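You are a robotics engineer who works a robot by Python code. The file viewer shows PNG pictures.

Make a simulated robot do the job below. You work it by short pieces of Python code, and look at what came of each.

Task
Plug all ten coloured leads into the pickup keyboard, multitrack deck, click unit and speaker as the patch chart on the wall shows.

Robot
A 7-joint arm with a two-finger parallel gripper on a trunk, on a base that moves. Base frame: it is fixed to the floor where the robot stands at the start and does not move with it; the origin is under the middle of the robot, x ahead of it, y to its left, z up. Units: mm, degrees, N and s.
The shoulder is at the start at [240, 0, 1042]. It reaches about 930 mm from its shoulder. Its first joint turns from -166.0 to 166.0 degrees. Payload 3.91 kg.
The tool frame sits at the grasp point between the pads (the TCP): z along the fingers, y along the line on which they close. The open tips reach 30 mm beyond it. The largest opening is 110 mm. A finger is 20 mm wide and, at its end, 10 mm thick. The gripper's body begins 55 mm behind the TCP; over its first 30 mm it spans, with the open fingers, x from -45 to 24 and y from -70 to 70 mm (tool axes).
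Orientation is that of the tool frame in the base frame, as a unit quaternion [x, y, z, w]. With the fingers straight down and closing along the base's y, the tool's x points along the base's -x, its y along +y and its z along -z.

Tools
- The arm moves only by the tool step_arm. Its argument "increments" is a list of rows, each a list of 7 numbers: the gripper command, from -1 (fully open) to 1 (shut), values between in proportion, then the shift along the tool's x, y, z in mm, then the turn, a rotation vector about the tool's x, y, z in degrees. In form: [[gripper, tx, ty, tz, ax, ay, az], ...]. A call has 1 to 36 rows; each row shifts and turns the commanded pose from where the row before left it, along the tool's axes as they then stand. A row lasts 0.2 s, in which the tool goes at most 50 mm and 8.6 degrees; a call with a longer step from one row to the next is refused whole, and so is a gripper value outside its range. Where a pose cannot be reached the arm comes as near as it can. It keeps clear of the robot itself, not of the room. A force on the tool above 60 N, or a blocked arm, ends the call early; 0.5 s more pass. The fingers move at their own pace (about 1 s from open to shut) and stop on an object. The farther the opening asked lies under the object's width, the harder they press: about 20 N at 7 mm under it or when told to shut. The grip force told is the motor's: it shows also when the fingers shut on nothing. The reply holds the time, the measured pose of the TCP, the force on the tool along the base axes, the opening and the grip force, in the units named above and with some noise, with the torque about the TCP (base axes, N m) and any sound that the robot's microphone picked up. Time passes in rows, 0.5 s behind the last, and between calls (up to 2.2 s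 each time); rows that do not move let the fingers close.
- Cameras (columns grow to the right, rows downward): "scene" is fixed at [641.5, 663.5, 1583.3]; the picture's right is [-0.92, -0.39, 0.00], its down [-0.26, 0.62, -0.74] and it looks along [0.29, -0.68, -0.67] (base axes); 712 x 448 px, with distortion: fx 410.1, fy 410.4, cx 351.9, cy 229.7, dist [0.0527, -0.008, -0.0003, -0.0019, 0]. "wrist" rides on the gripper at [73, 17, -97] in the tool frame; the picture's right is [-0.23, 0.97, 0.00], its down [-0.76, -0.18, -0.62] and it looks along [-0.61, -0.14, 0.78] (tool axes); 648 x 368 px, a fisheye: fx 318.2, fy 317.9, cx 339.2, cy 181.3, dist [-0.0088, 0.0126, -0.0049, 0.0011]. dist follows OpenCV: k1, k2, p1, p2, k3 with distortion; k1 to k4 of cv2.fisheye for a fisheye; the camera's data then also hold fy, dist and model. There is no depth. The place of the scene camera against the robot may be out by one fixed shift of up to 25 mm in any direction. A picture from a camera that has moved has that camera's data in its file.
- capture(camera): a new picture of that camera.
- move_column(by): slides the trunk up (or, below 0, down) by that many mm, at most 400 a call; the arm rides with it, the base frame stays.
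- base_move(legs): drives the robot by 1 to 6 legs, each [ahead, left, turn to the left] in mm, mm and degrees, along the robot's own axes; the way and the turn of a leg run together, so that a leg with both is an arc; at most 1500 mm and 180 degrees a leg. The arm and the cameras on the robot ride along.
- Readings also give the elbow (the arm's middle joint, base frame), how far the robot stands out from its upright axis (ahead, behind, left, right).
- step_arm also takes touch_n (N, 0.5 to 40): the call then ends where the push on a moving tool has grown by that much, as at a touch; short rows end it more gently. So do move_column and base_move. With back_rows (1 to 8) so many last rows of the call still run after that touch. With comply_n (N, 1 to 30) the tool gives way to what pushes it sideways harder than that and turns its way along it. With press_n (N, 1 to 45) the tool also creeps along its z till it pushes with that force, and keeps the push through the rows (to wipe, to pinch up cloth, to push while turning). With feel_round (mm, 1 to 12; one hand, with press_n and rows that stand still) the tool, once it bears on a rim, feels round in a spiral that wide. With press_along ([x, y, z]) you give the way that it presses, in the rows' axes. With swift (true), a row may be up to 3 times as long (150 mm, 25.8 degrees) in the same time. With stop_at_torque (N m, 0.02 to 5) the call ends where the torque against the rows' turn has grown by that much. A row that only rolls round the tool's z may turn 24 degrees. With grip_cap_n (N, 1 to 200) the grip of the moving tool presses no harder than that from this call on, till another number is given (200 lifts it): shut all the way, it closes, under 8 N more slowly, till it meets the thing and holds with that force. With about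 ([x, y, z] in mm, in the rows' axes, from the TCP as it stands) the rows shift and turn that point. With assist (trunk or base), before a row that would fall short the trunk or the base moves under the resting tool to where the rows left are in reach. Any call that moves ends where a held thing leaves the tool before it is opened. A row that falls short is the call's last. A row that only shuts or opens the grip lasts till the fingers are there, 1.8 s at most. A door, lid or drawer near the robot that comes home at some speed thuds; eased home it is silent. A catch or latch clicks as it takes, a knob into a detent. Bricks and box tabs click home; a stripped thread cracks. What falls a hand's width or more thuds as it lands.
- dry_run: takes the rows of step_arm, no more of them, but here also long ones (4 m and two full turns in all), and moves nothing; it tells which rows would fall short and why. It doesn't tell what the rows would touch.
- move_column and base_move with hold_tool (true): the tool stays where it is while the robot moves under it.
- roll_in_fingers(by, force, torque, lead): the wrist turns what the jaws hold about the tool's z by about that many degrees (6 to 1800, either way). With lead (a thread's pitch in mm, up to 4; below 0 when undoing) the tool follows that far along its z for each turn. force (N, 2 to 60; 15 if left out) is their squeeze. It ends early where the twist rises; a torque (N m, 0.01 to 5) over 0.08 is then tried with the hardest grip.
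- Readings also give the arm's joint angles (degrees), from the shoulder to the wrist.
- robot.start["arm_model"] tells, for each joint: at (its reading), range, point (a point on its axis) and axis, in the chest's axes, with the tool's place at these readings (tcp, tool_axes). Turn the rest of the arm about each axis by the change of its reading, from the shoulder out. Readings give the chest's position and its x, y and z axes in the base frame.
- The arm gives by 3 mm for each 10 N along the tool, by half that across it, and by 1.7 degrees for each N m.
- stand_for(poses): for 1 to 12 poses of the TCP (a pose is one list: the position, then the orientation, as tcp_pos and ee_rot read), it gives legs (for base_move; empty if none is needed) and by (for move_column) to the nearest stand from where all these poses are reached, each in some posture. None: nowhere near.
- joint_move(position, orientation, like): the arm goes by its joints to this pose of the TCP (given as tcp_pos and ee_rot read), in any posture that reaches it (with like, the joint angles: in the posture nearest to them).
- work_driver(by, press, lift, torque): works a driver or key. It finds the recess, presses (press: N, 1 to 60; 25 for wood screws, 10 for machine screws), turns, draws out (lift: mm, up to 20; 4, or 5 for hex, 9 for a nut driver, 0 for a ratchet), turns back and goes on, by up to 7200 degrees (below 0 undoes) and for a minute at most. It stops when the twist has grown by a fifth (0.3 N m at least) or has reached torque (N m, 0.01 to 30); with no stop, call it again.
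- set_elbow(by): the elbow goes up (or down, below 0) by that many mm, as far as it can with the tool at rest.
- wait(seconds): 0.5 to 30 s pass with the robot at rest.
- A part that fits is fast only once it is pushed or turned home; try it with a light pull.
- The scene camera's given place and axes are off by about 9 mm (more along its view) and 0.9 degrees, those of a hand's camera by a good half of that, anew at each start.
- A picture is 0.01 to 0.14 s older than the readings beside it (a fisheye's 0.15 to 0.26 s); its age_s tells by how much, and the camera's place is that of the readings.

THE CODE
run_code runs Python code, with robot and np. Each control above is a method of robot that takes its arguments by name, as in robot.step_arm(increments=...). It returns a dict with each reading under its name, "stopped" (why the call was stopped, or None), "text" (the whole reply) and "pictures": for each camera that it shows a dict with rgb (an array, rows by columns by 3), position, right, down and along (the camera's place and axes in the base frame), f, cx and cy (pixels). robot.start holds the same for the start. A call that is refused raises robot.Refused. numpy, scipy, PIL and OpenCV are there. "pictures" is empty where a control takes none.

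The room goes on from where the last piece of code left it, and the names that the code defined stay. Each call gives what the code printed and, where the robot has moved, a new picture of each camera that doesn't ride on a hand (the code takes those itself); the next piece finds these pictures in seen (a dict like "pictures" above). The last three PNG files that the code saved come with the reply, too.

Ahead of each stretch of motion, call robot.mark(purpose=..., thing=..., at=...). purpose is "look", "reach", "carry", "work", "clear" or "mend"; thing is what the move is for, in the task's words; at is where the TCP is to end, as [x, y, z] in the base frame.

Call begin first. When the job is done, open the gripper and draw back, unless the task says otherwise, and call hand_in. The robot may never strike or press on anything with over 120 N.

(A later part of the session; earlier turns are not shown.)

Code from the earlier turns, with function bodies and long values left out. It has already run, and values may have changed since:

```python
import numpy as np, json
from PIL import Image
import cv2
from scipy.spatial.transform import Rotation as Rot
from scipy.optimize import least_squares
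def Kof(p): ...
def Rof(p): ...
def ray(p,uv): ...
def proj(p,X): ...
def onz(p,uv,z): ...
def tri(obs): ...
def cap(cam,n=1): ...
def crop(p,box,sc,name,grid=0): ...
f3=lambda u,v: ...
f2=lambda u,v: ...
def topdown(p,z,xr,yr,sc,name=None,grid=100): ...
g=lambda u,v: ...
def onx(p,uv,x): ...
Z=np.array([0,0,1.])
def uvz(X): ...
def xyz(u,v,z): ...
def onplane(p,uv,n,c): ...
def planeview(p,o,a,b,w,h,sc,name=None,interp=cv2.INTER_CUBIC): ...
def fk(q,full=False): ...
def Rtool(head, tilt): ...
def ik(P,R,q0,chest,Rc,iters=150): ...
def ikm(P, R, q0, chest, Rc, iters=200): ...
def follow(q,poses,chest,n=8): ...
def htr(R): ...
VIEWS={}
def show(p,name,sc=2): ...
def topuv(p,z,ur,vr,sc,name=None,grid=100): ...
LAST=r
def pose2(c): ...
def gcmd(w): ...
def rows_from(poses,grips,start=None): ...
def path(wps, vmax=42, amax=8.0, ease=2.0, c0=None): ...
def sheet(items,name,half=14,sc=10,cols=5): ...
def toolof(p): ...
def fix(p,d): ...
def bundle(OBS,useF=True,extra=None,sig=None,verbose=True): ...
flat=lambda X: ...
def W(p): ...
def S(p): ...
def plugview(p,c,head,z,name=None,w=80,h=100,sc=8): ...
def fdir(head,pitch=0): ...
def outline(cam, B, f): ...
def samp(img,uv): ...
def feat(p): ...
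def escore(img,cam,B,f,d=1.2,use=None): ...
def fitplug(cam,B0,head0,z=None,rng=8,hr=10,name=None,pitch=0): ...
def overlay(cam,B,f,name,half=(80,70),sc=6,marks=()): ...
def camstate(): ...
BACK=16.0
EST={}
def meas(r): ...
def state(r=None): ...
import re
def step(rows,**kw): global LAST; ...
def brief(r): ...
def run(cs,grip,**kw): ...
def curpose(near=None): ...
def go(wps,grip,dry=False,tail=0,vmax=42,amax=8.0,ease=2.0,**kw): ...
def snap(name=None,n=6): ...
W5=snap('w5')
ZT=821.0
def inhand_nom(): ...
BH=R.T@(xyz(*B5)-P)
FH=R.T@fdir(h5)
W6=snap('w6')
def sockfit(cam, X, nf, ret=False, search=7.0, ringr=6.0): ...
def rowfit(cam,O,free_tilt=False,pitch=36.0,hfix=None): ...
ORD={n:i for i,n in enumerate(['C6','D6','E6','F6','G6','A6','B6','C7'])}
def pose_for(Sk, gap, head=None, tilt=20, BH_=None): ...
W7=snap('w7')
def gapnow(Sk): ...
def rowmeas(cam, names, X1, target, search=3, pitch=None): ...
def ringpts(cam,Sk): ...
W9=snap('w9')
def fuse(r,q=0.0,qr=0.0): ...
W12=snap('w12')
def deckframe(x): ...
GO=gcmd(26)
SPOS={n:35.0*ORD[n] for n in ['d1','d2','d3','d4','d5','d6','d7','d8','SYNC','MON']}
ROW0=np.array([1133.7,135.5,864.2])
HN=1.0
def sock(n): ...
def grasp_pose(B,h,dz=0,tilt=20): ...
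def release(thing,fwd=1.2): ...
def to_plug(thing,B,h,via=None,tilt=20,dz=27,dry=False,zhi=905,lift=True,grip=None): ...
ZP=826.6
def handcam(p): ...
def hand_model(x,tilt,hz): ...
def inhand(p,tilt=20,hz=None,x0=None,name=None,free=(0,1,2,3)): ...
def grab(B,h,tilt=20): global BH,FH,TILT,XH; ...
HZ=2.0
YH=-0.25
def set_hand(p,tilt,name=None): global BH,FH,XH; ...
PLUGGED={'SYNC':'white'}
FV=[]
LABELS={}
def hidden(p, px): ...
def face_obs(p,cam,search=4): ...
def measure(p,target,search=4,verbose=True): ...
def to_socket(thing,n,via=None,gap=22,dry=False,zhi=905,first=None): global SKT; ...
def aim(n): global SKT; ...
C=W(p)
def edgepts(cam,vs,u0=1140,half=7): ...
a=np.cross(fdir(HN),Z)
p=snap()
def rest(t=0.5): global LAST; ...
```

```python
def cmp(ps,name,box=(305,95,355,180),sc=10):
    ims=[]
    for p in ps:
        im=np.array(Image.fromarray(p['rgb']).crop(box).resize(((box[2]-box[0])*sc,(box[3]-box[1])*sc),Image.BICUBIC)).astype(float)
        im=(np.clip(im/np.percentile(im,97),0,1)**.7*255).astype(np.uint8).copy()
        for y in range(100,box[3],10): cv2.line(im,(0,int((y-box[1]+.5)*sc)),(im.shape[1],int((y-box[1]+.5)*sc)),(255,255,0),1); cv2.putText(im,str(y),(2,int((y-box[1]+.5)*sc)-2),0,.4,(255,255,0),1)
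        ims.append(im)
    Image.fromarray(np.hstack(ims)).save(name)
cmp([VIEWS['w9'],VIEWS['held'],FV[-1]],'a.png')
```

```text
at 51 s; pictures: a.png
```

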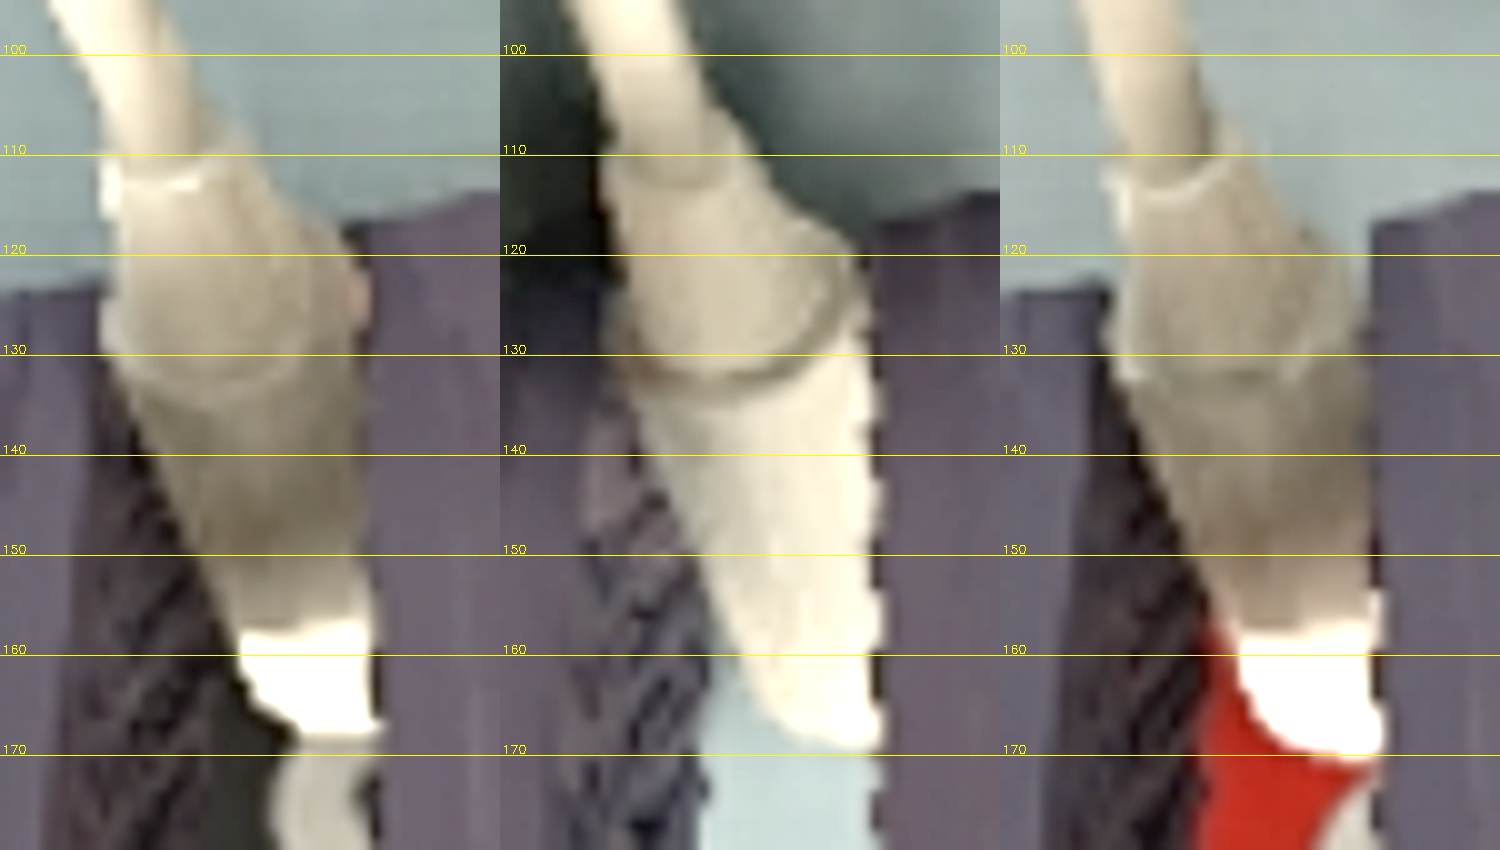

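```python
A0H=16.3
def set_hand(p,tilt,name=None):
    global BH,FH,XH
    hz=HZ-10*(np.sin(np.radians(tilt))-np.sin(np.radians(20)))
    xa,_,_=inhand(p,tilt); x,_,_=inhand(p,tilt,free=(0,1),name=name)
    d=x[0]-A0H; XH=np.array([A0H+0.45*d,YH,0,0]); BH,FH=hand_model(XH,tilt,hz+0.4*d)
    if abs(d)>2.5 or abs(xa[2])>5: print('!! plug moved in hand',d,xa)
    return d
def feed(thing,n):
    robot.mark(purpose='work',thing='%s into %s'%(thing,n),at=list(pose2(pose_for(SKT,0,tilt=TILT))[0]))
    g0=gapnow(SKT); gs=list(np.arange(g0-2,7.5,-2))+[7]
    r=run([pose_for(SKT,gp,tilt=TILT) for gp in gs],1,touch_n=4.0)
    f=uvz(np.array(r['wrist_force'])); print('gap %.1f'%gapnow(SKT))
    return (not r['stopped'] or gapnow(SKT)<8.5) and f[0]>-3
def home(colour,n,deep=-2.6,pull=2.0):
    gs=[x for x in (5.2,3.6,2,.4,-1.2) if x<gapnow(SKT)-.8]+[deep,deep,deep+2,deep+3.6,pull,pull,pull]
    r=run([pose_for(SKT,gp,tilt=TILT) for gp in gs],1,touch_n=25.0)
    p=snap(); PL0=PLUGGED.get(n); PLUGGED[n]=colour
    Sk,sd=measure(p,n,verbose=False); P,R=state(); d=Sk-uvz(P+R@BH)
    m=re.search(r'mean force: \[(.*?)\]',r['text']); f=uvz(np.array([float(x) for x in m.group(1).split(',')])) if m else uvz(np.array(r['wrist_force']))
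    print('socket - barrel front',d,'pull',f); overlay(W(p),P+R@BH,R@FH,'b.png',half=(55,55),sc=7,marks=ringpts(W(p),Sk))
    ok='snap' in r['text'] and d[0]<2.2 and not r['stopped']
    if not ok: PLUGGED.pop(n)
    global PULL; PULL=f[0]
    return ok
set_hand(FV[-1],20); P,R=state(); print(SKT-uvz(P+R@BH+14*R@FH))
if feed('white lead','OUT'): print(home('white','OUT'))
def scene_map(name='a.png',ur=(620,1200),vr=(-520,680),sc=1.2):
    global SN
    SN=S(cap('scene',6)); topuv(SN,ZP-1,ur,vr,sc,name)
scene_map()
```

```text
in hand: ahead 17.31 side -0.36 pitch 2.9 yaw -0.2 score 6.42
in hand: ahead 18.16 side -0.63 pitch 0.0 yaw 0.0 score 6.12
[ 6.8   0.49 -0.1 ]
t53.4 F [1114.51 -262.    861.09] head 1.01 tilt 19.98 roll -0.01 inn [-0.9  0.1 -0.3] f [ 2.1 -0.3  0.1] w 11.2 gf 20.6 q [  61.   98. -112.   72.  102.  -53.    7.] STOP
   > stopped in row 7: the force on the tool changed by as much as was asked; the commanded pose now lies on the row's line, as far along as the tool got
gap 8.2
t56.0 F [1120.36 -261.85  861.29] head 1.00 tilt 20.00 roll -0.01 inn [-0.9  0.5  0.8] f [ 3.5 -0.3 -0.6] w 11.2 gf 20.3 q [  60.   98. -111.   71.  102.  -53.    7.] 
   > mean force: [2.13, -1.07, -0.35]
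socket - barrel front [ 1.89  0.13 -0.15] pull [ 2.26 -0.74 -0.35]
False
at 56 s; pictures: scene, b.png, a.png
```

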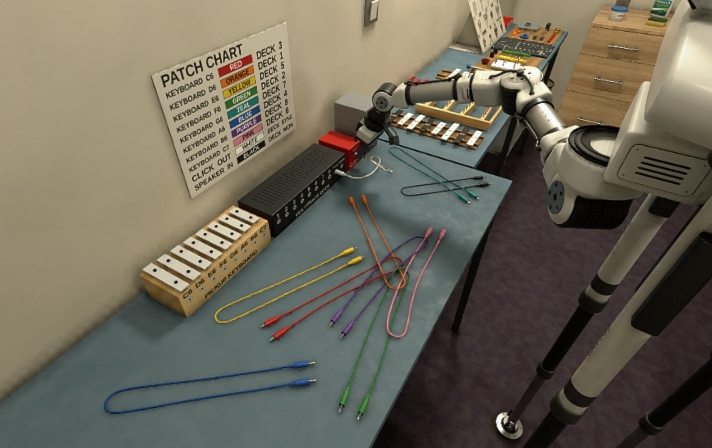

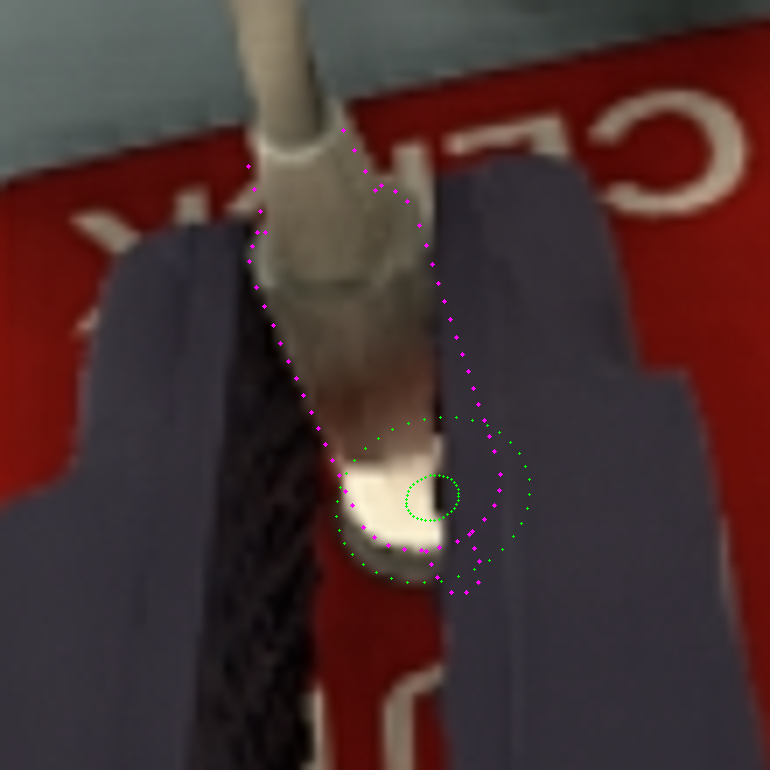

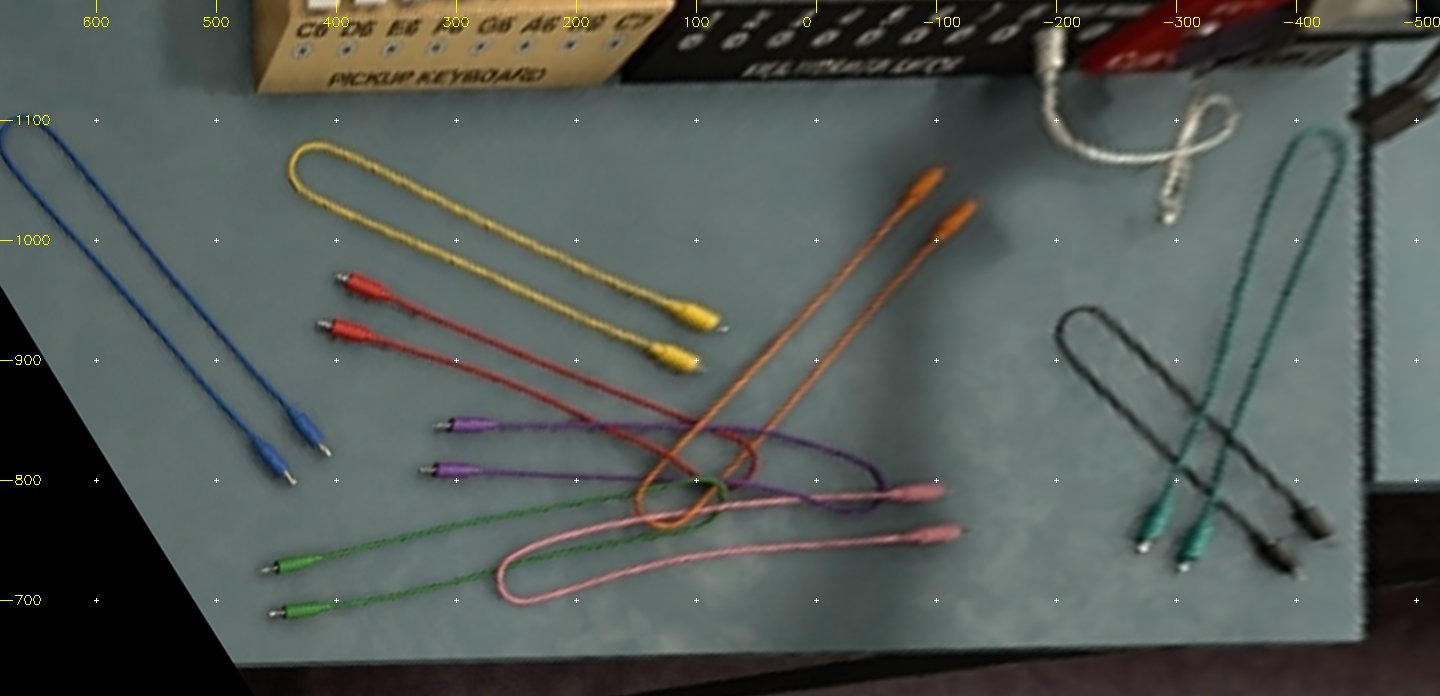

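```python
def seatcheck(n,name='b.png'):
    p=snap(); was=n in PLUGGED
    if not was: PLUGGED[n]='?'
    Sk,sd=measure(p,n,verbose=False)
    if not was: PLUGGED.pop(n)
    P,R=state(); d=Sk-uvz(P+R@BH); print('socket - barrel front',d,'sd',sd[:3])
    overlay(W(p),P+R@BH,R@FH,name,half=(55,55),sc=7,marks=ringpts(W(p),Sk)); VIEWS['seat']=p; return d
r=run([pose_for(SKT,gp,tilt=TILT) for gp in (0,-1.5,-3,-4.2,-4.2,-4.2)],1,touch_n=25.0)
seatcheck('OUT')
```

```text
t57.5 F [1126.93 -261.79  861.2 ] head 1.00 tilt 19.99 roll 0.00 inn [0.  0.4 0.6] f [-8.5  0.8  1.2] w 11.2 gf 20.0 q [  60.   97. -111.   70.  102.  -54.    6.] 
   > mean force: [-8.25, 1.58, 0.41]
   > heard: snap
socket - barrel front [ 0.73  0.07 -0.32] sd [0.05 0.06 0.04]
at 57 s; pictures: scene, b.png
```

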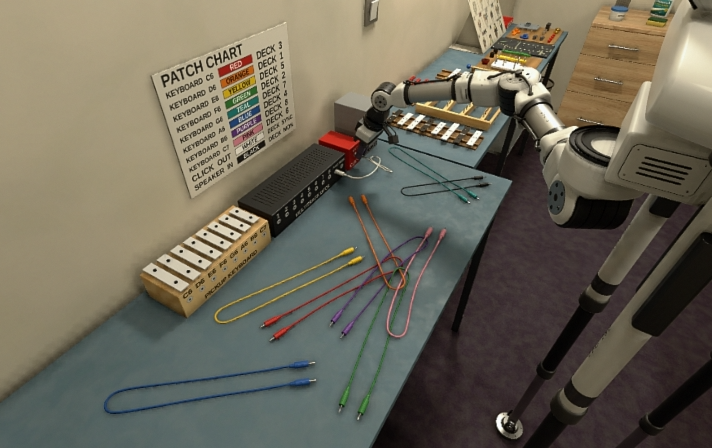

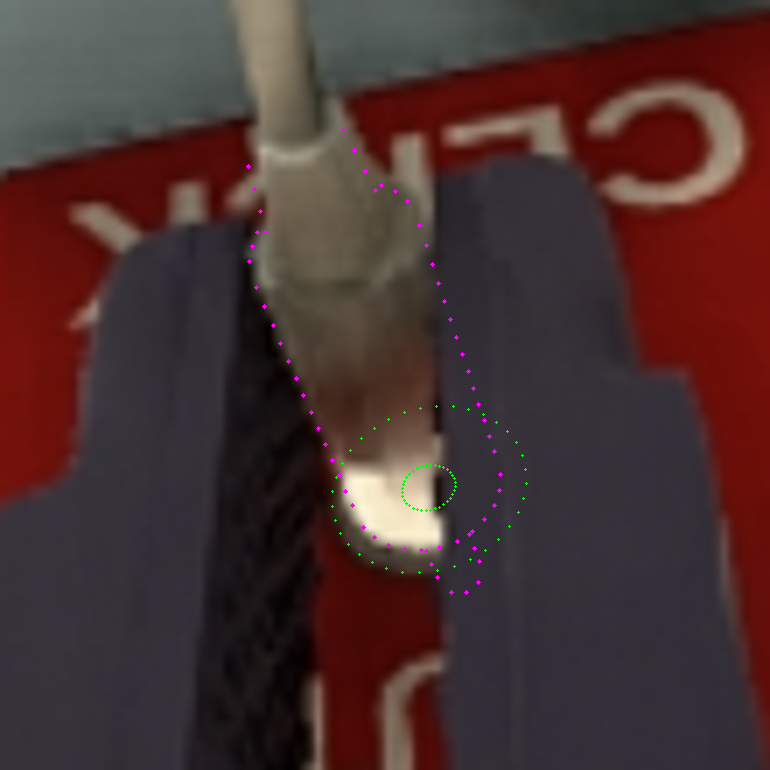

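```python
r=run([pose_for(SKT,gp,tilt=TILT) for gp in (-5.5,-6.5,-6.5,-6.5)],1,touch_n=25.0); seatcheck('OUT')
r=run([pose_for(SKT,gp,tilt=TILT) for gp in (-3.5,-.5,1.5,2.4,2.4,2.4)],1); seatcheck('OUT'); PLUGGED['OUT']='white'
```

```text
t58.5 F [1129.23 -261.75  861.18] head 1.00 tilt 19.99 roll -0.00 inn [0.1 0.6 0.5] f [-12.1  -0.2   1.3] w 11.1 gf 20.1 q [  59.   97. -111.   69.  103.  -55.    6.] 
   > mean force: [-11.98, 2.75, 1.21]
socket - barrel front [-0.17  0.1  -0.37] sd [0.05 0.06 0.04]
t59.7 F [1120.37 -261.86  861.23] head 1.00 tilt 20.00 roll -0.00 inn [0.3 1.2 1.2] f [ 7.6 -2.3 -2.1] w 11.1 gf 19.8 q [  60.   98. -111.   71.  102.  -53.    8.] 
   > mean force: [7.02, -3.89, -2.67]
socket - barrel front [-0.   -0.05 -0.24] sd [0.05 0.06 0.04]
at 60 s; pictures: scene, b.png
```

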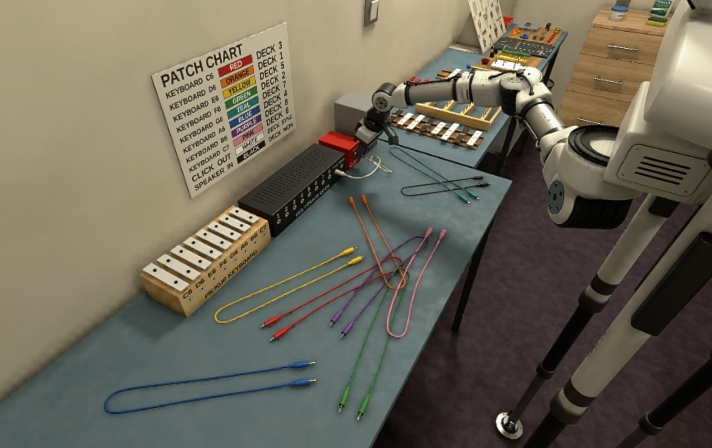

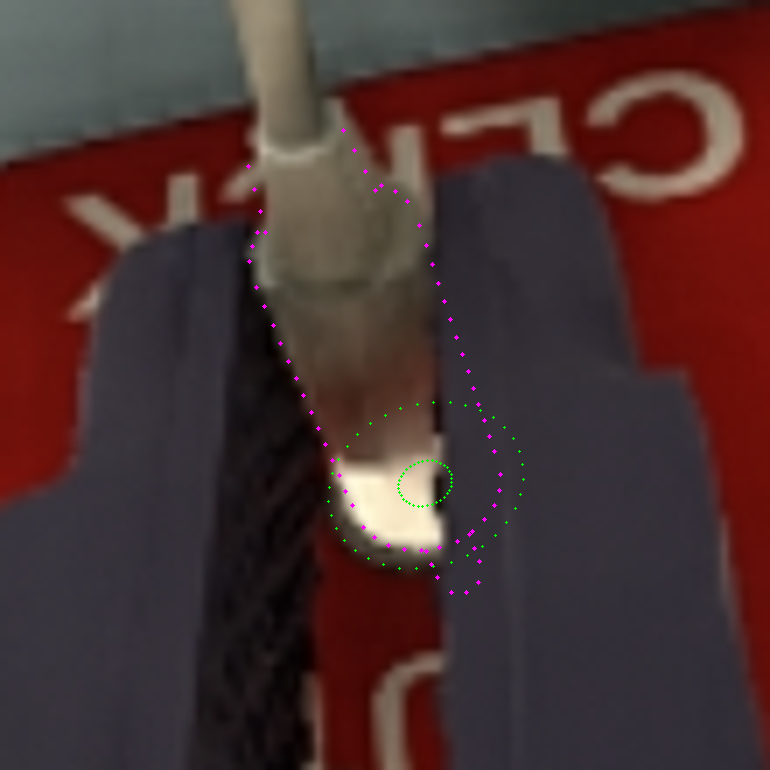

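```python
def home(colour,n,deep=-6.5,pull=0.9):
    global PULL
    gs=[x for x in (5,3,1,-1,-3,-5) if x<gapnow(SKT)-.8]+[deep,deep,deep,deep+3,deep+5.8,pull,pull,pull]
    r=run([pose_for(SKT,gp,tilt=TILT) for gp in gs],1,touch_n=25.0)
    m=re.search(r'mean force: \[(.*?)\]',r['text']); f=uvz(np.array([float(x) for x in m.group(1).split(',')])) if m else uvz(np.array(r['wrist_force']))
    PULL=f[0]; d=seatcheck(n); print('pull %.1f'%PULL)
    ok='snap' in r['text'] and d[0]<0.8 and not r['stopped']
    if ok: PLUGGED[n]=colour
    return ok
By,hy=fitplug(SN,(929,82),-113,rng=6); fitplug(SN,(894,100),-113,rng=6)
to_plug('yellow lead',By,hy,dry=True)
print(robot.stand_for(poses=[list(pose2(grasp_pose(By,hy))[0])+list(Rot.from_matrix(pose2(grasp_pose(By,hy))[1]).as_quat())])['text'])
```

```text
plug front [929.43  87.44 826.6 ] head -108.8 score 6.56
plug front [894.97 109.53 826.6 ] head -117.5 score 6.51
17 rows; dry: every row is in reach
legs: []
by: 0.0
at 60 s; pictures: scene
```

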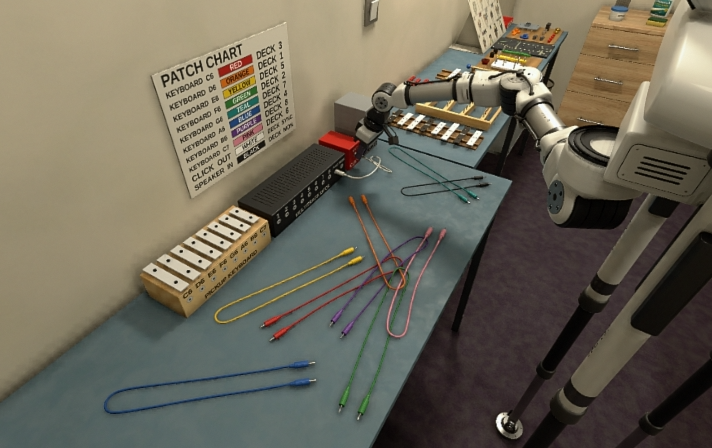

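```python
def seatfit(p,n,name=None):
    cam=p['mapcam']; img=feat(p); S0_=xyz(*sock(n)); f=fdir(HN); out=[]
    for gp in np.arange(-2,6,.1):
        uv,nn,tag=outline(cam,S0_-gp*f,f); m=(tag!=2)&(tag!=5)
        e=np.sqrt(np.linalg.norm(samp(img,uv+.8*nn)-samp(img,uv-.8*nn),axis=1)+4)
        out.append((gp,e[m].mean(),e[tag==3].mean(),e[tag==4].mean()))
    out=np.array(out); b=out[out[:,1].argmax(),0]; print(n,'gap all %.1f front %.1f rear %.1f'%(b,out[out[:,2].argmax(),0],out[out[:,3].argmax(),0]))
    if name: overlay(cam,S0_-b*f,f,name,half=(45,45),sc=10,marks=ringpts(cam,sock(n)))
    return b
seatfit(VIEWS['seat'],'SYNC','a.png'); seatfit(FV[-1],'SYNC')
```

```text
SYNC gap all 0.4 front -2.0 rear 0.7
SYNC gap all 0.8 front 0.3 rear 1.0
at 60 s; pictures: a.png
```

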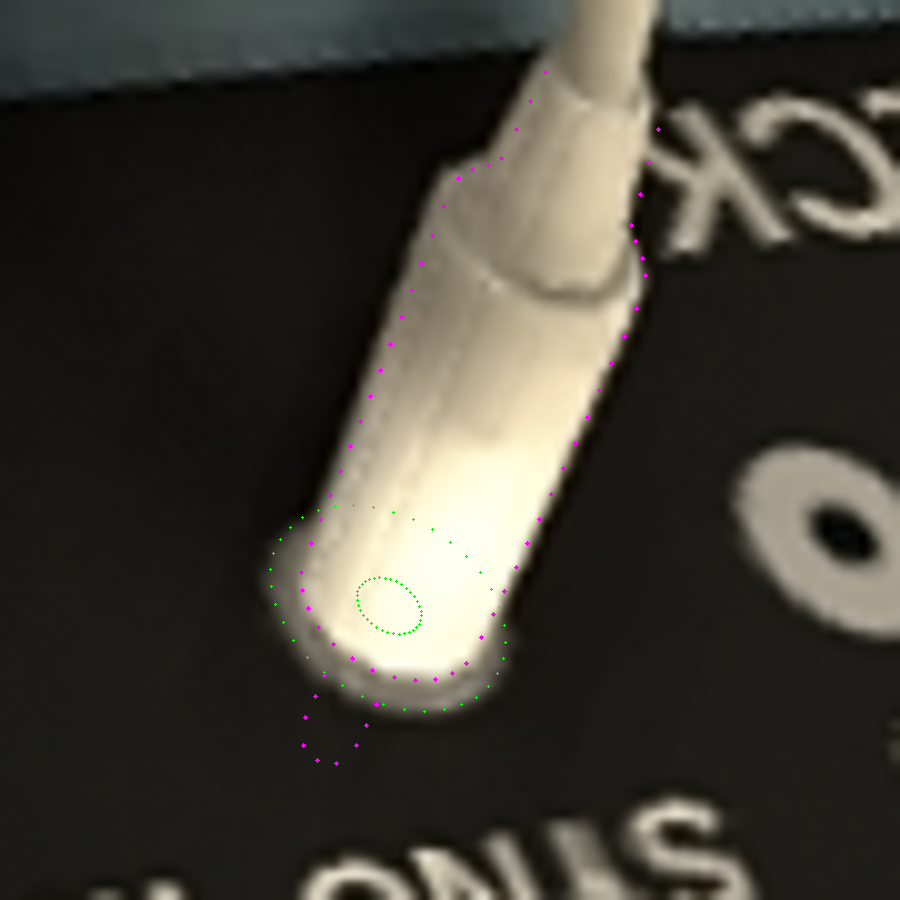

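```python
def to_plug(thing,B,h,via=None,tilt=20,dz=27,dry=False,zhi=905,lift=True,grip=None):
    c0=curpose(); gp=grasp_pose(B,h,dz,tilt); wps=[]
    if lift: wps.append(c0+[-5,0,26,0,0])
    if via is None:
        m=(c0+gp)/2; m[2]=zhi; via=[m]
    wps+=list(via)+[gp]
    ok=go(wps,GO,dry=True)
    if dry or not ok: return None
    robot.mark(purpose='reach',thing=thing,at=list(pose2(grasp_pose(B,h,0,tilt))[0]))
    go(wps,GO if grip is None else grip,tail=3)
    p=snap('pre'); show(p,'a.png'); return fitplug(W(p),B,h,rng=8,hr=10,name='b.png')
def to_socket(thing,n,via=None,gap=22,dry=False,zhi=905,first=None,vmax=42):
    c0=curpose(); Sk=sock(n); e=pose_for(Sk,gap,tilt=TILT); b=pose_for(Sk,gap+22,tilt=TILT); b[2]+=5
    a=c0+[0,0,30,0,0] if first is None else np.array(first,float)
    if via is None:
        m=(c0+b)/2; m[2]=zhi; via=[m]
    if first is None:
        a[:2]+=0.08*(np.array(via[0][:2])-c0[:2]); a[3]+=0.08*(via[0][3]-c0[3])
    b[3]+=0.06*(via[-1][3]-b[3])
    wps=[a]+list(via)+[b,e]
    ok=go(wps,1,dry=True)
    if dry or not ok: return None
    robot.mark(purpose='carry',thing=thing,at=list(pose2(e)[0]))
    go(wps,1,tail=4,vmax=vmax)
    return aim(n)
def release(thing,fwd=None):
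    fwd=float(np.clip(PULL*.4,0,3)) if fwd is None else fwd
    c0=curpose(); ax=np.r_[uvz(fdir(HN)),0,0]
    robot.mark(purpose='clear',thing=thing,at=list(pose2(c0+[-6,0,25,0,0])[0]))
    c=c0+ax*fwd; rows=rows_from([pose2(c)],[1])+[[GO,0,0,0,0,0,0]]
    r=step(rows); brief(r); return r
PULL=7.5
release('white lead')
B,h=to_plug('yellow lead',(928,87,ZP),-113,zhi=915)
```

```text
t60.4 F [1122.83 -261.47  861.58] head 0.96 tilt 20.01 roll 0.08 inn [-1.5  1.4  1.6] f [-0.5  0.  -0.6] w 25.7 gf 0.0 q [  60.   97. -110.   71.  102.  -54.    7.] 
17 rows; dry: every row is in reach
t64.7 F [934.22 101.19 852.04] head -112.93 tilt 19.95 roll 0.23 inn [-0.2 -0.7  1. ] f [-0.6 -0.7 -0.7] w 25.7 gf 0.1 q [  15.  123. -138.  102.  122.  -64.  173.] 
   > mean force: [0.61, 0.07, -0.21]
plug front [931.13  84.93 826.6 ] head -115.1 score 6.58
at 65 s; pictures: scene, a.png, b.png
```

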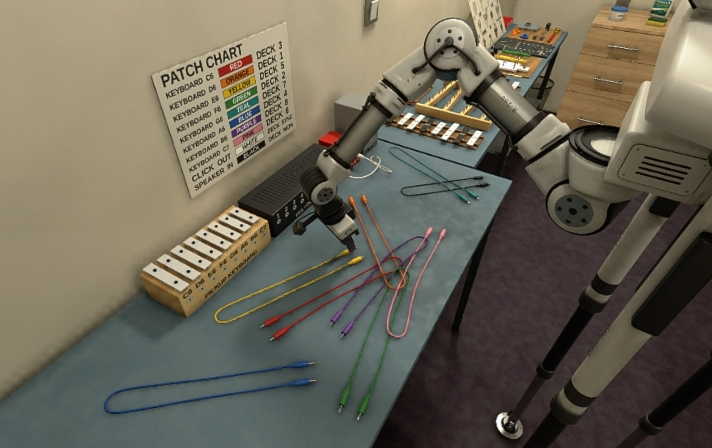

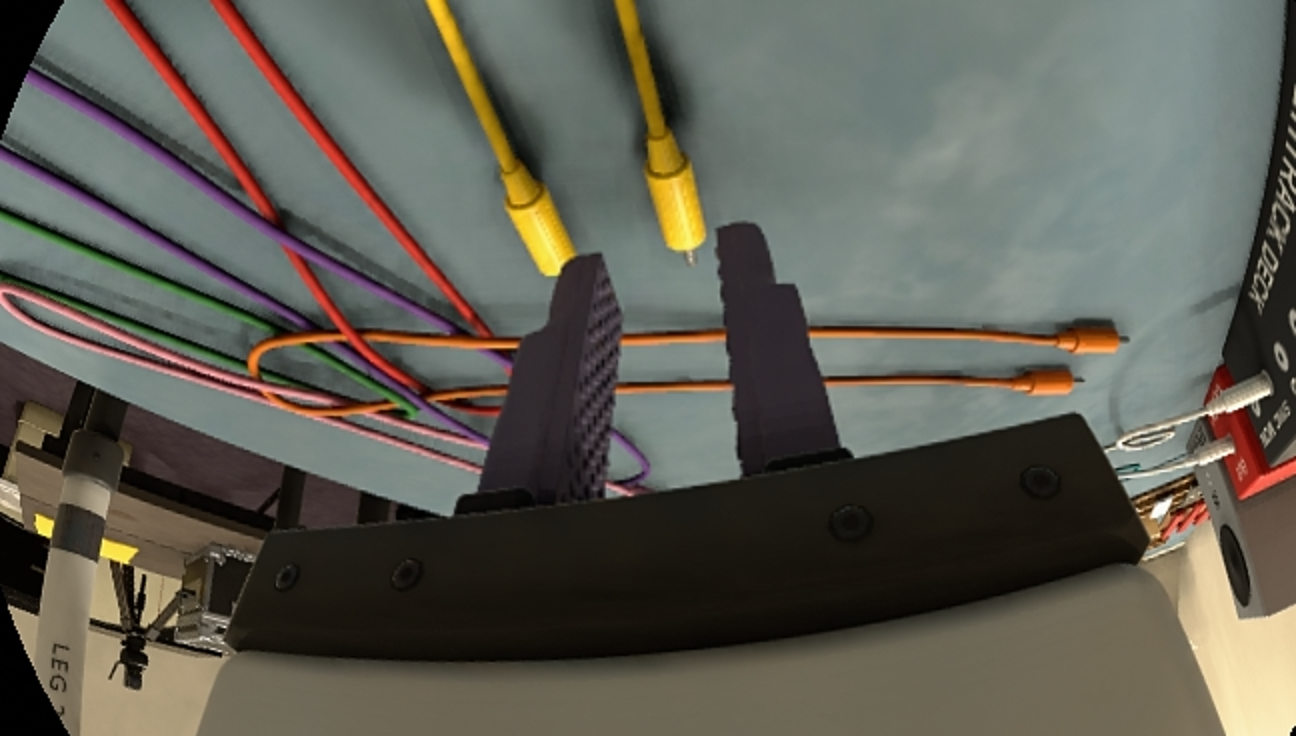

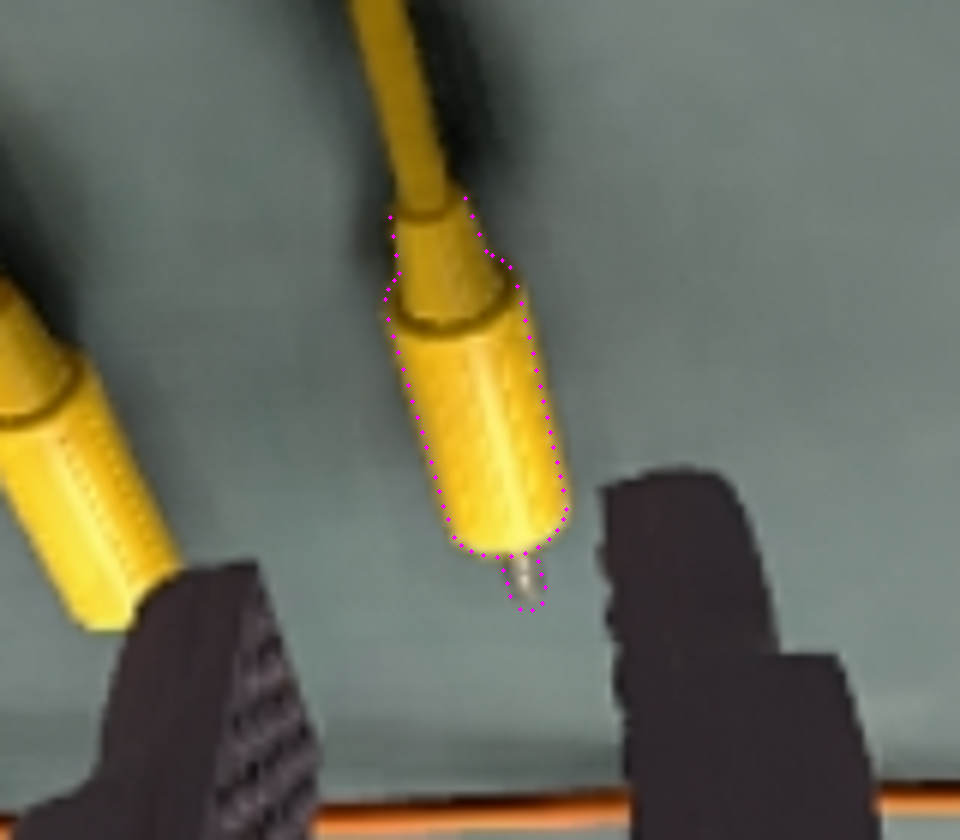

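```python
def grab(B,h,tilt=20,tol=2.0):
    global BH,FH,XH,TILT,A0H
    c0=curpose(); gp=grasp_pose(B,h,0,tilt); cs=[]
    zs=list(np.arange(c0[2]-4.5,gp[2]+4.5,-4.8))+[gp[2]+d for d in (3.5,2,1,0,-1,-2,-3,-4,-5)]
    for i,z in enumerate(zs):
        c=c0+(gp-c0)*min(1,(i+1)/3); c[2]=z; cs.append(c)
    d=robot.dry_run(increments=rows_from([pose2(c) for c in cs],[GO]*len(cs)))
    if 'every row is in reach' not in d['text']: print(d['text']); return False
    r=run(cs,GO,touch_n=2.0); dz=curpose()[2]-gp[2]
    if not r['stopped'] or abs(dz)>tol:
        print('!! odd touch',dz); show(snap(),'a.png'); return False
    return shut(tilt)
def shut(tilt=20):
    global BH,FH,XH,TILT,A0H
    r=step([[1,0,0,0,0,0,0]]); brief(r); TILT=tilt
    p=snap('held'); hz=HZ-10*(np.sin(np.radians(tilt))-np.sin(np.radians(20)))
    xa,_,_=inhand(p,tilt); x,_,_=inhand(p,tilt,free=(0,1),name='c.png'); A0H=x[0]
    XH=np.array([A0H,YH,0,0]); BH,FH=hand_model(XH,tilt,hz)
    return 9<r['width']<12.5 and abs(A0H-BACK)<3
if grab(B,h):
    to_socket('yellow lead','d5',via=[(1000,35,890,-55,20)])
```

```text
t67.2 F [937.77  99.49 824.49] head -114.94 tilt 20.03 roll -0.10 inn [-0.2  0.2  0. ] f [0.3 0.3 0. ] w 25.7 gf 0.1 q [  12.  121. -142.  100.  123.  -60.  173.] STOP
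   > stopped in row 10: the force on the tool changed by as much as was asked; the commanded pose now lies on the row's line, as far along as the tool got
t68.0 F [937.63  99.53 824.65] head -114.92 tilt 20.03 roll -0.12 inn [-0.5  0.1  0.4] f [ 0.9 -0.5 -1.8] w 10.6 gf 20.7 q [  12.  121. -142.  100.  123.  -60.  173.] 
   > mean force: [-0.08, -0.08, 0.03]
in hand: ahead 15.53 side -0.20 pitch 3.9 yaw 0.3 score 6.64
in hand: ahead 15.08 side -0.20 pitch 0.0 yaw 0.0 score 6.46
17 rows; dry: every row is in reach
t72.3 F [1099.32   -5.3   861.41] head 0.82 tilt 20.13 roll 0.20 inn [ 0.3 -0.8 -1.2] f [-0.7 -0.6 -0.6] w 10.6 gf 19.8 q [  48.  102. -110.   96.   84.  -55.   51.] 
   > mean force: [0.21, 0.3, -0.11]
in hand: ahead 16.71 side -0.52 pitch 4.4 yaw 0.1 score 7.19
in hand: ahead 16.45 side -0.46 pitch 0.0 yaw 0.0 score 6.82
  drop C7 18.3
face d1:0.3 d2:0.2 d3:0.3 d4:0.3 d7:0.5 d8:0.2 MON:0.1 | shift [-0.16  0.52  0.68] turn [-0.13 -0.    0.12] sd [0.04 0.03 0.03]
d5 - tip [6.97 1.18 0.85]
at 72 s; pictures: scene, c.png, a.png, b.png
```

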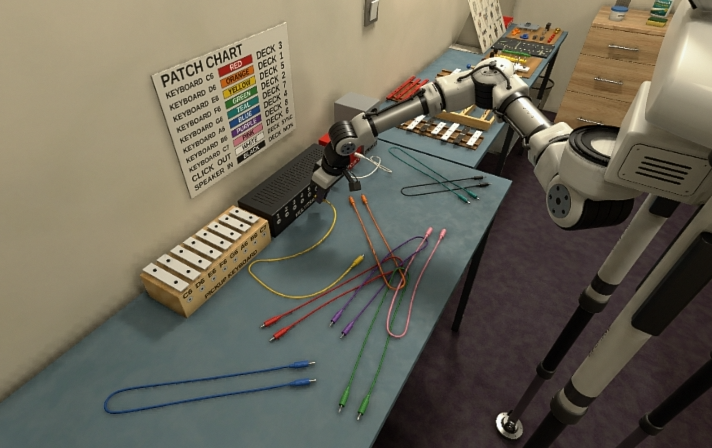

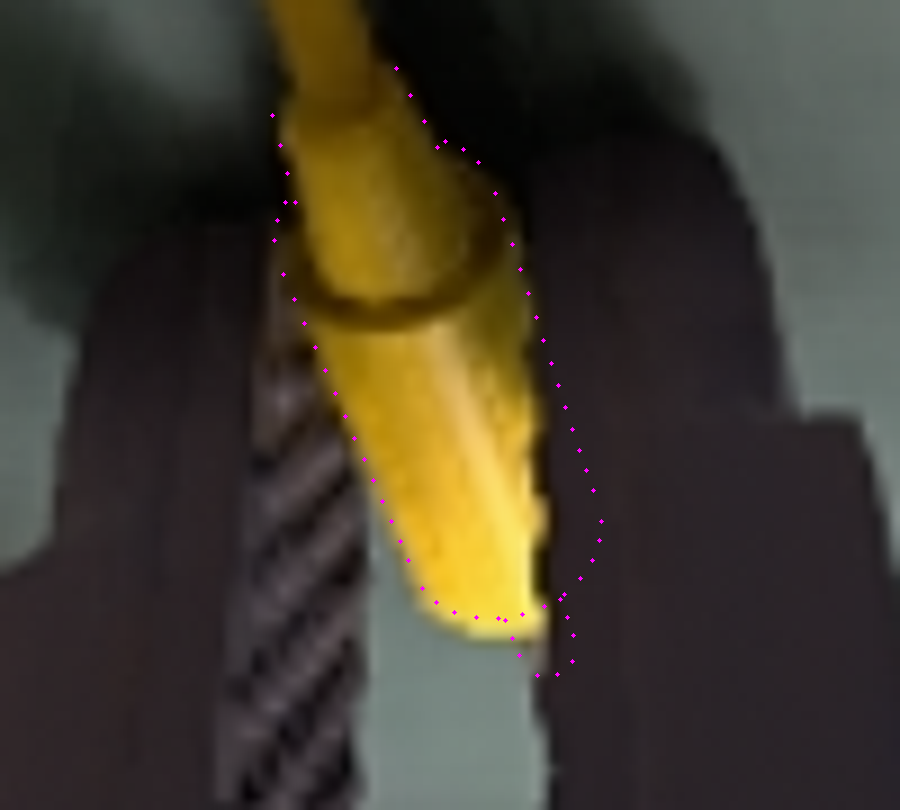

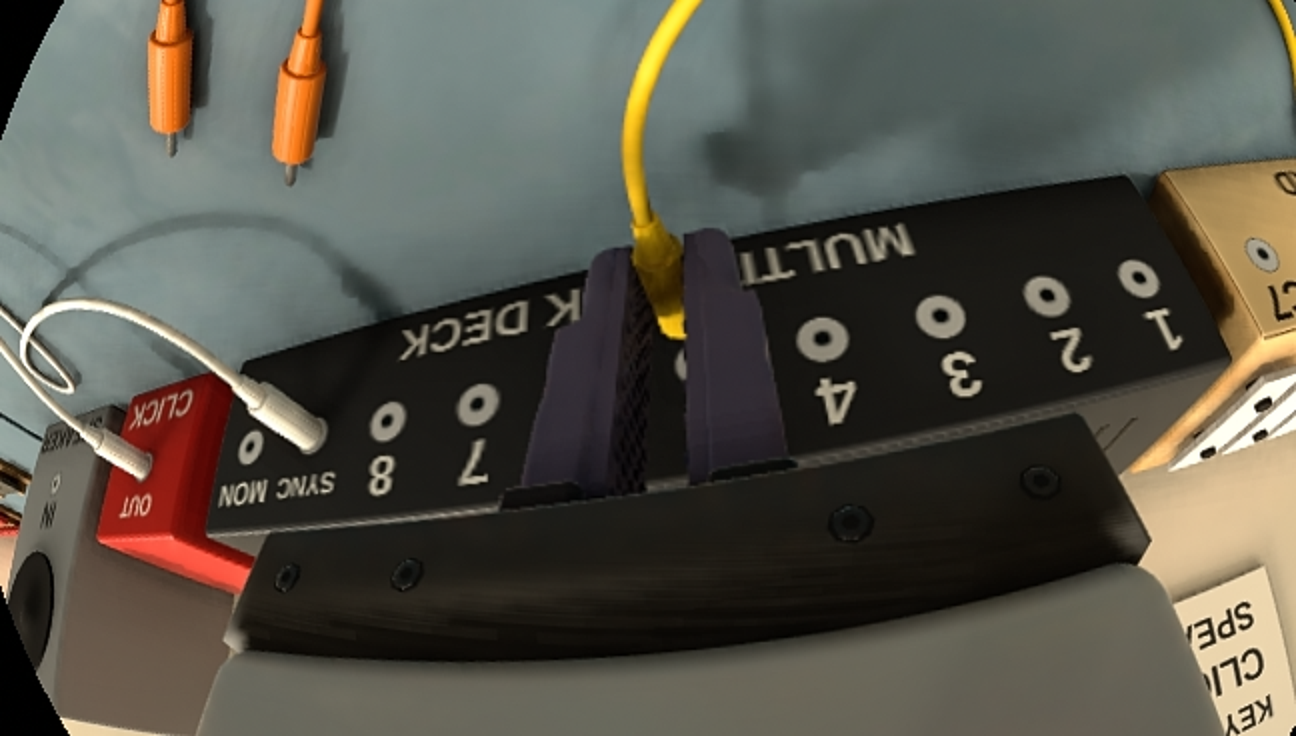

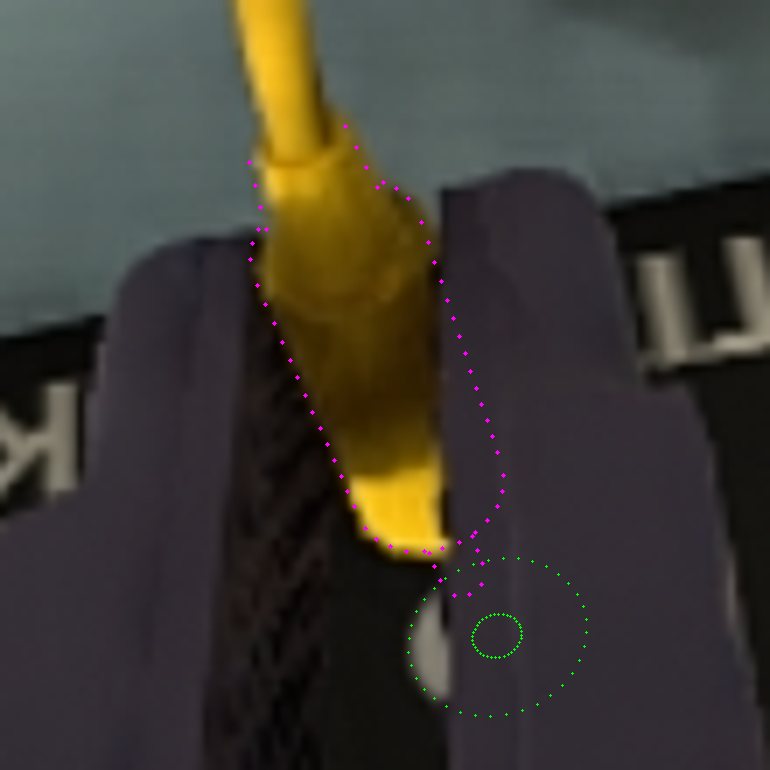

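```python
def rimahead(p,tilt=20):
    hz=HZ-10*(np.sin(np.radians(tilt))-np.sin(np.radians(20))); hc=handcam(p)
    Y=np.ascontiguousarray((p['rgb'].astype(np.float32)@np.array([.299,.587,.114],np.float32)))
    w=max(p.get('width',10.4),10.4)/2+.2; e0,e1=proj(hc,np.array([[10,w,30],[10,w,-10.]]))
    As=np.arange(11,22,.05); E=[]
    for a in As:
        b,f=hand_model(np.array([a,YH,0,0]),tilt,hz); uv,n,tag=outline(hc,b,f)
        lim=e0[0]+(uv[:,1]-e0[1])*(e1[0]-e0[0])/(e1[1]-e0[1]); m=(tag==3)&(uv[:,0]<lim-2.0)&(n[:,1]>.75)
        E.append(np.abs(samp(Y,uv[m]+.7*n[m])-samp(Y,uv[m]-.7*n[m])).mean())
    E=cv2.GaussianBlur(np.array(E)[None],(0,0),5)[0]; return As[E.argmax()],E.max()
for nm,p in [('w5',W5),('w6',W6),('w9',W9),('w12',W12),('wh2',FV[1]),('yheld',VIEWS['held']),('ynow',FV[-1])]: print(nm,np.round(rimahead(p),2))
cmp([VIEWS['w9'],VIEWS['held'],FV[-1]],'a.png')
```

```text
w5 [16.4  35.65]
w6 [ 16.35 122.18]
w9 [16.25 97.49]
w12 [16.25 85.29]
wh2 [ 18.6  101.15]
yheld [17.7  44.05]
ynow [17.55 85.35]
at 72 s; pictures: a.png
```

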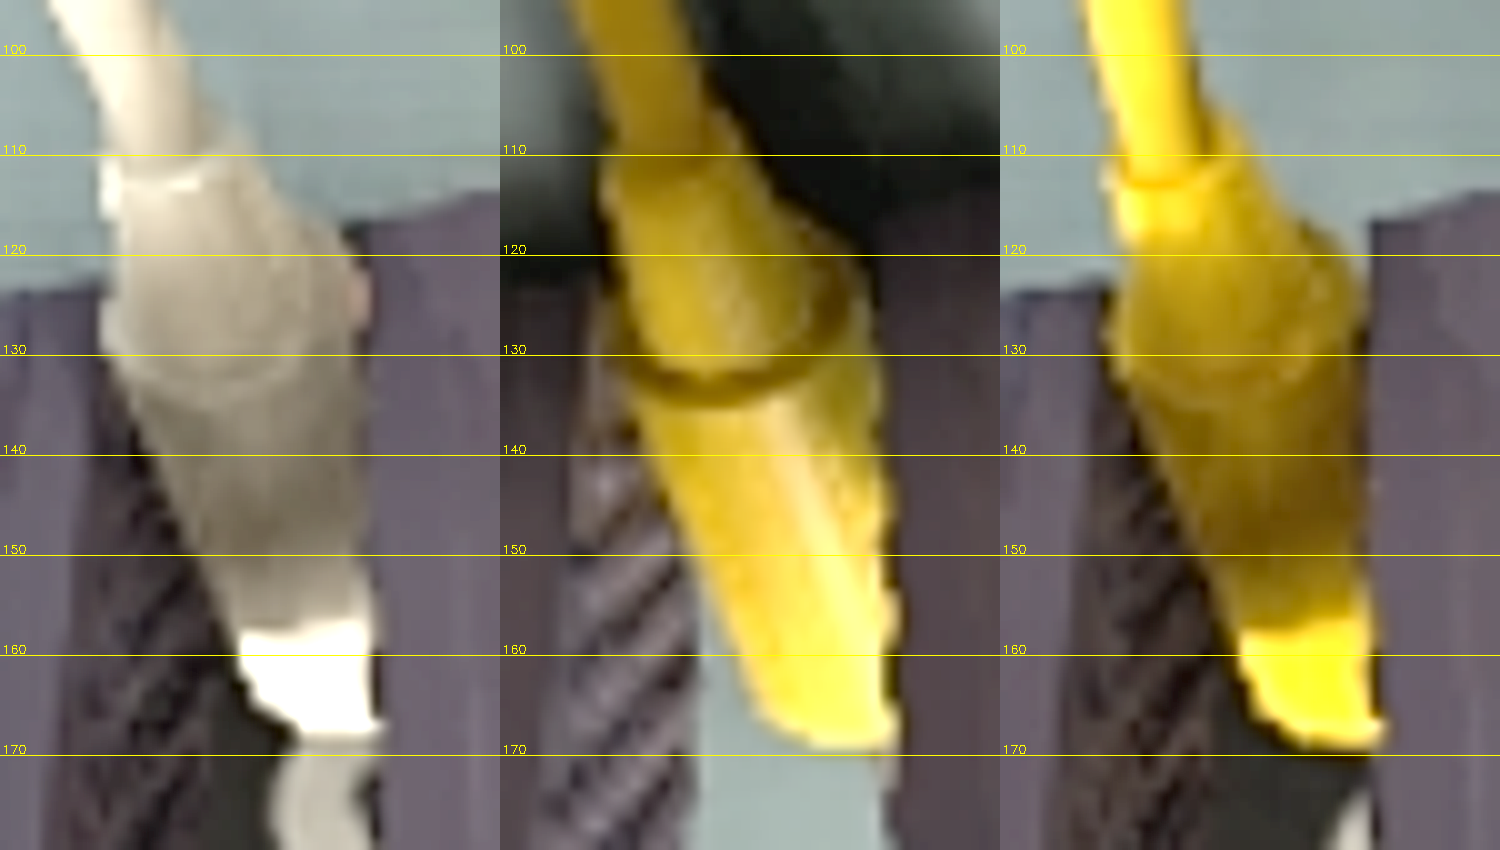

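```python
def set_hand(p,tilt,name=None):
    global BH,FH,XH
    hz=HZ-10*(np.sin(np.radians(tilt))-np.sin(np.radians(20)))
    a,q=rimahead(p,tilt); d=a-A0H if q>10 else 0.0
    print('rim %.2f (q %.0f), at grasp %.2f'%(a,q,A0H))
    XH=np.array([A0H+0.45*d-0.2*(A0H-16.3),YH,0,0]); BH,FH=hand_model(XH,tilt,hz+0.4*d+0.15*(A0H-16.3))
    global MOVED; MOVED=d
    if abs(d)>2.5: print('!! plug moved in hand',d)
    return d
def shut(tilt=20):
    global BH,FH,XH,TILT,A0H
    r=step([[1,0,0,0,0,0,0]]); brief(r); TILT=tilt
    p=snap('held'); A0H,q=rimahead(p,tilt); set_hand(p,tilt); overlay(handcam(p),BH,FH,'c.png',half=(50,45),sc=6)
    return 9<r['width']<12.5 and abs(A0H-16.3)<3
A0H=17.7; set_hand(FV[-1],20)
p=FV[-1]; cam=p['mapcam']; px,q0,q1=sockfit(cam,xyz(*sock('C7')),fdir(HN),search=5); X=onplane(cam,px,fdir(HN),xyz(*ROW0)@fdir(HN)); s7=(X-xyz(*ROW0))@(-np.cross(Z,fdir(HN))); print('C7',s7,X[2]-ROW0[2],q1)
SPOS.update({n:s7-35*(7-ORD[n]) for n in ['C6','D6','E6','F6','G6','A6','B6','C7']})
seatfit(p,'SYNC'); seatfit(p,'OUT')
if feed('yellow lead','d5'): print(home('yellow','d5'))
scene_map()
```

```text
rim 17.55 (q 85), at grasp 17.70
C7 -60.026637442410255 -0.0343399941922371 0.9752016
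SYNC gap all 0.4 front -2.0 rear 0.9
OUT gap all -1.7 front -1.7 rear -1.6
t74.3 F [1109.37   -4.31  862.51] head 1.05 tilt 19.94 roll 0.02 inn [-0.7 -0.4 -0.6] f [ 1.8 -0.5 -0.2] w 10.6 gf 19.6 q [  46.  101. -110.   93.   85.  -56.   48.] STOP
   > stopped in row 6: the force on the tool changed by as much as was asked; the commanded pose now lies on the row's line, as far along as the tool got
gap 9.3
at 74 s; pictures: scene, a.png
```

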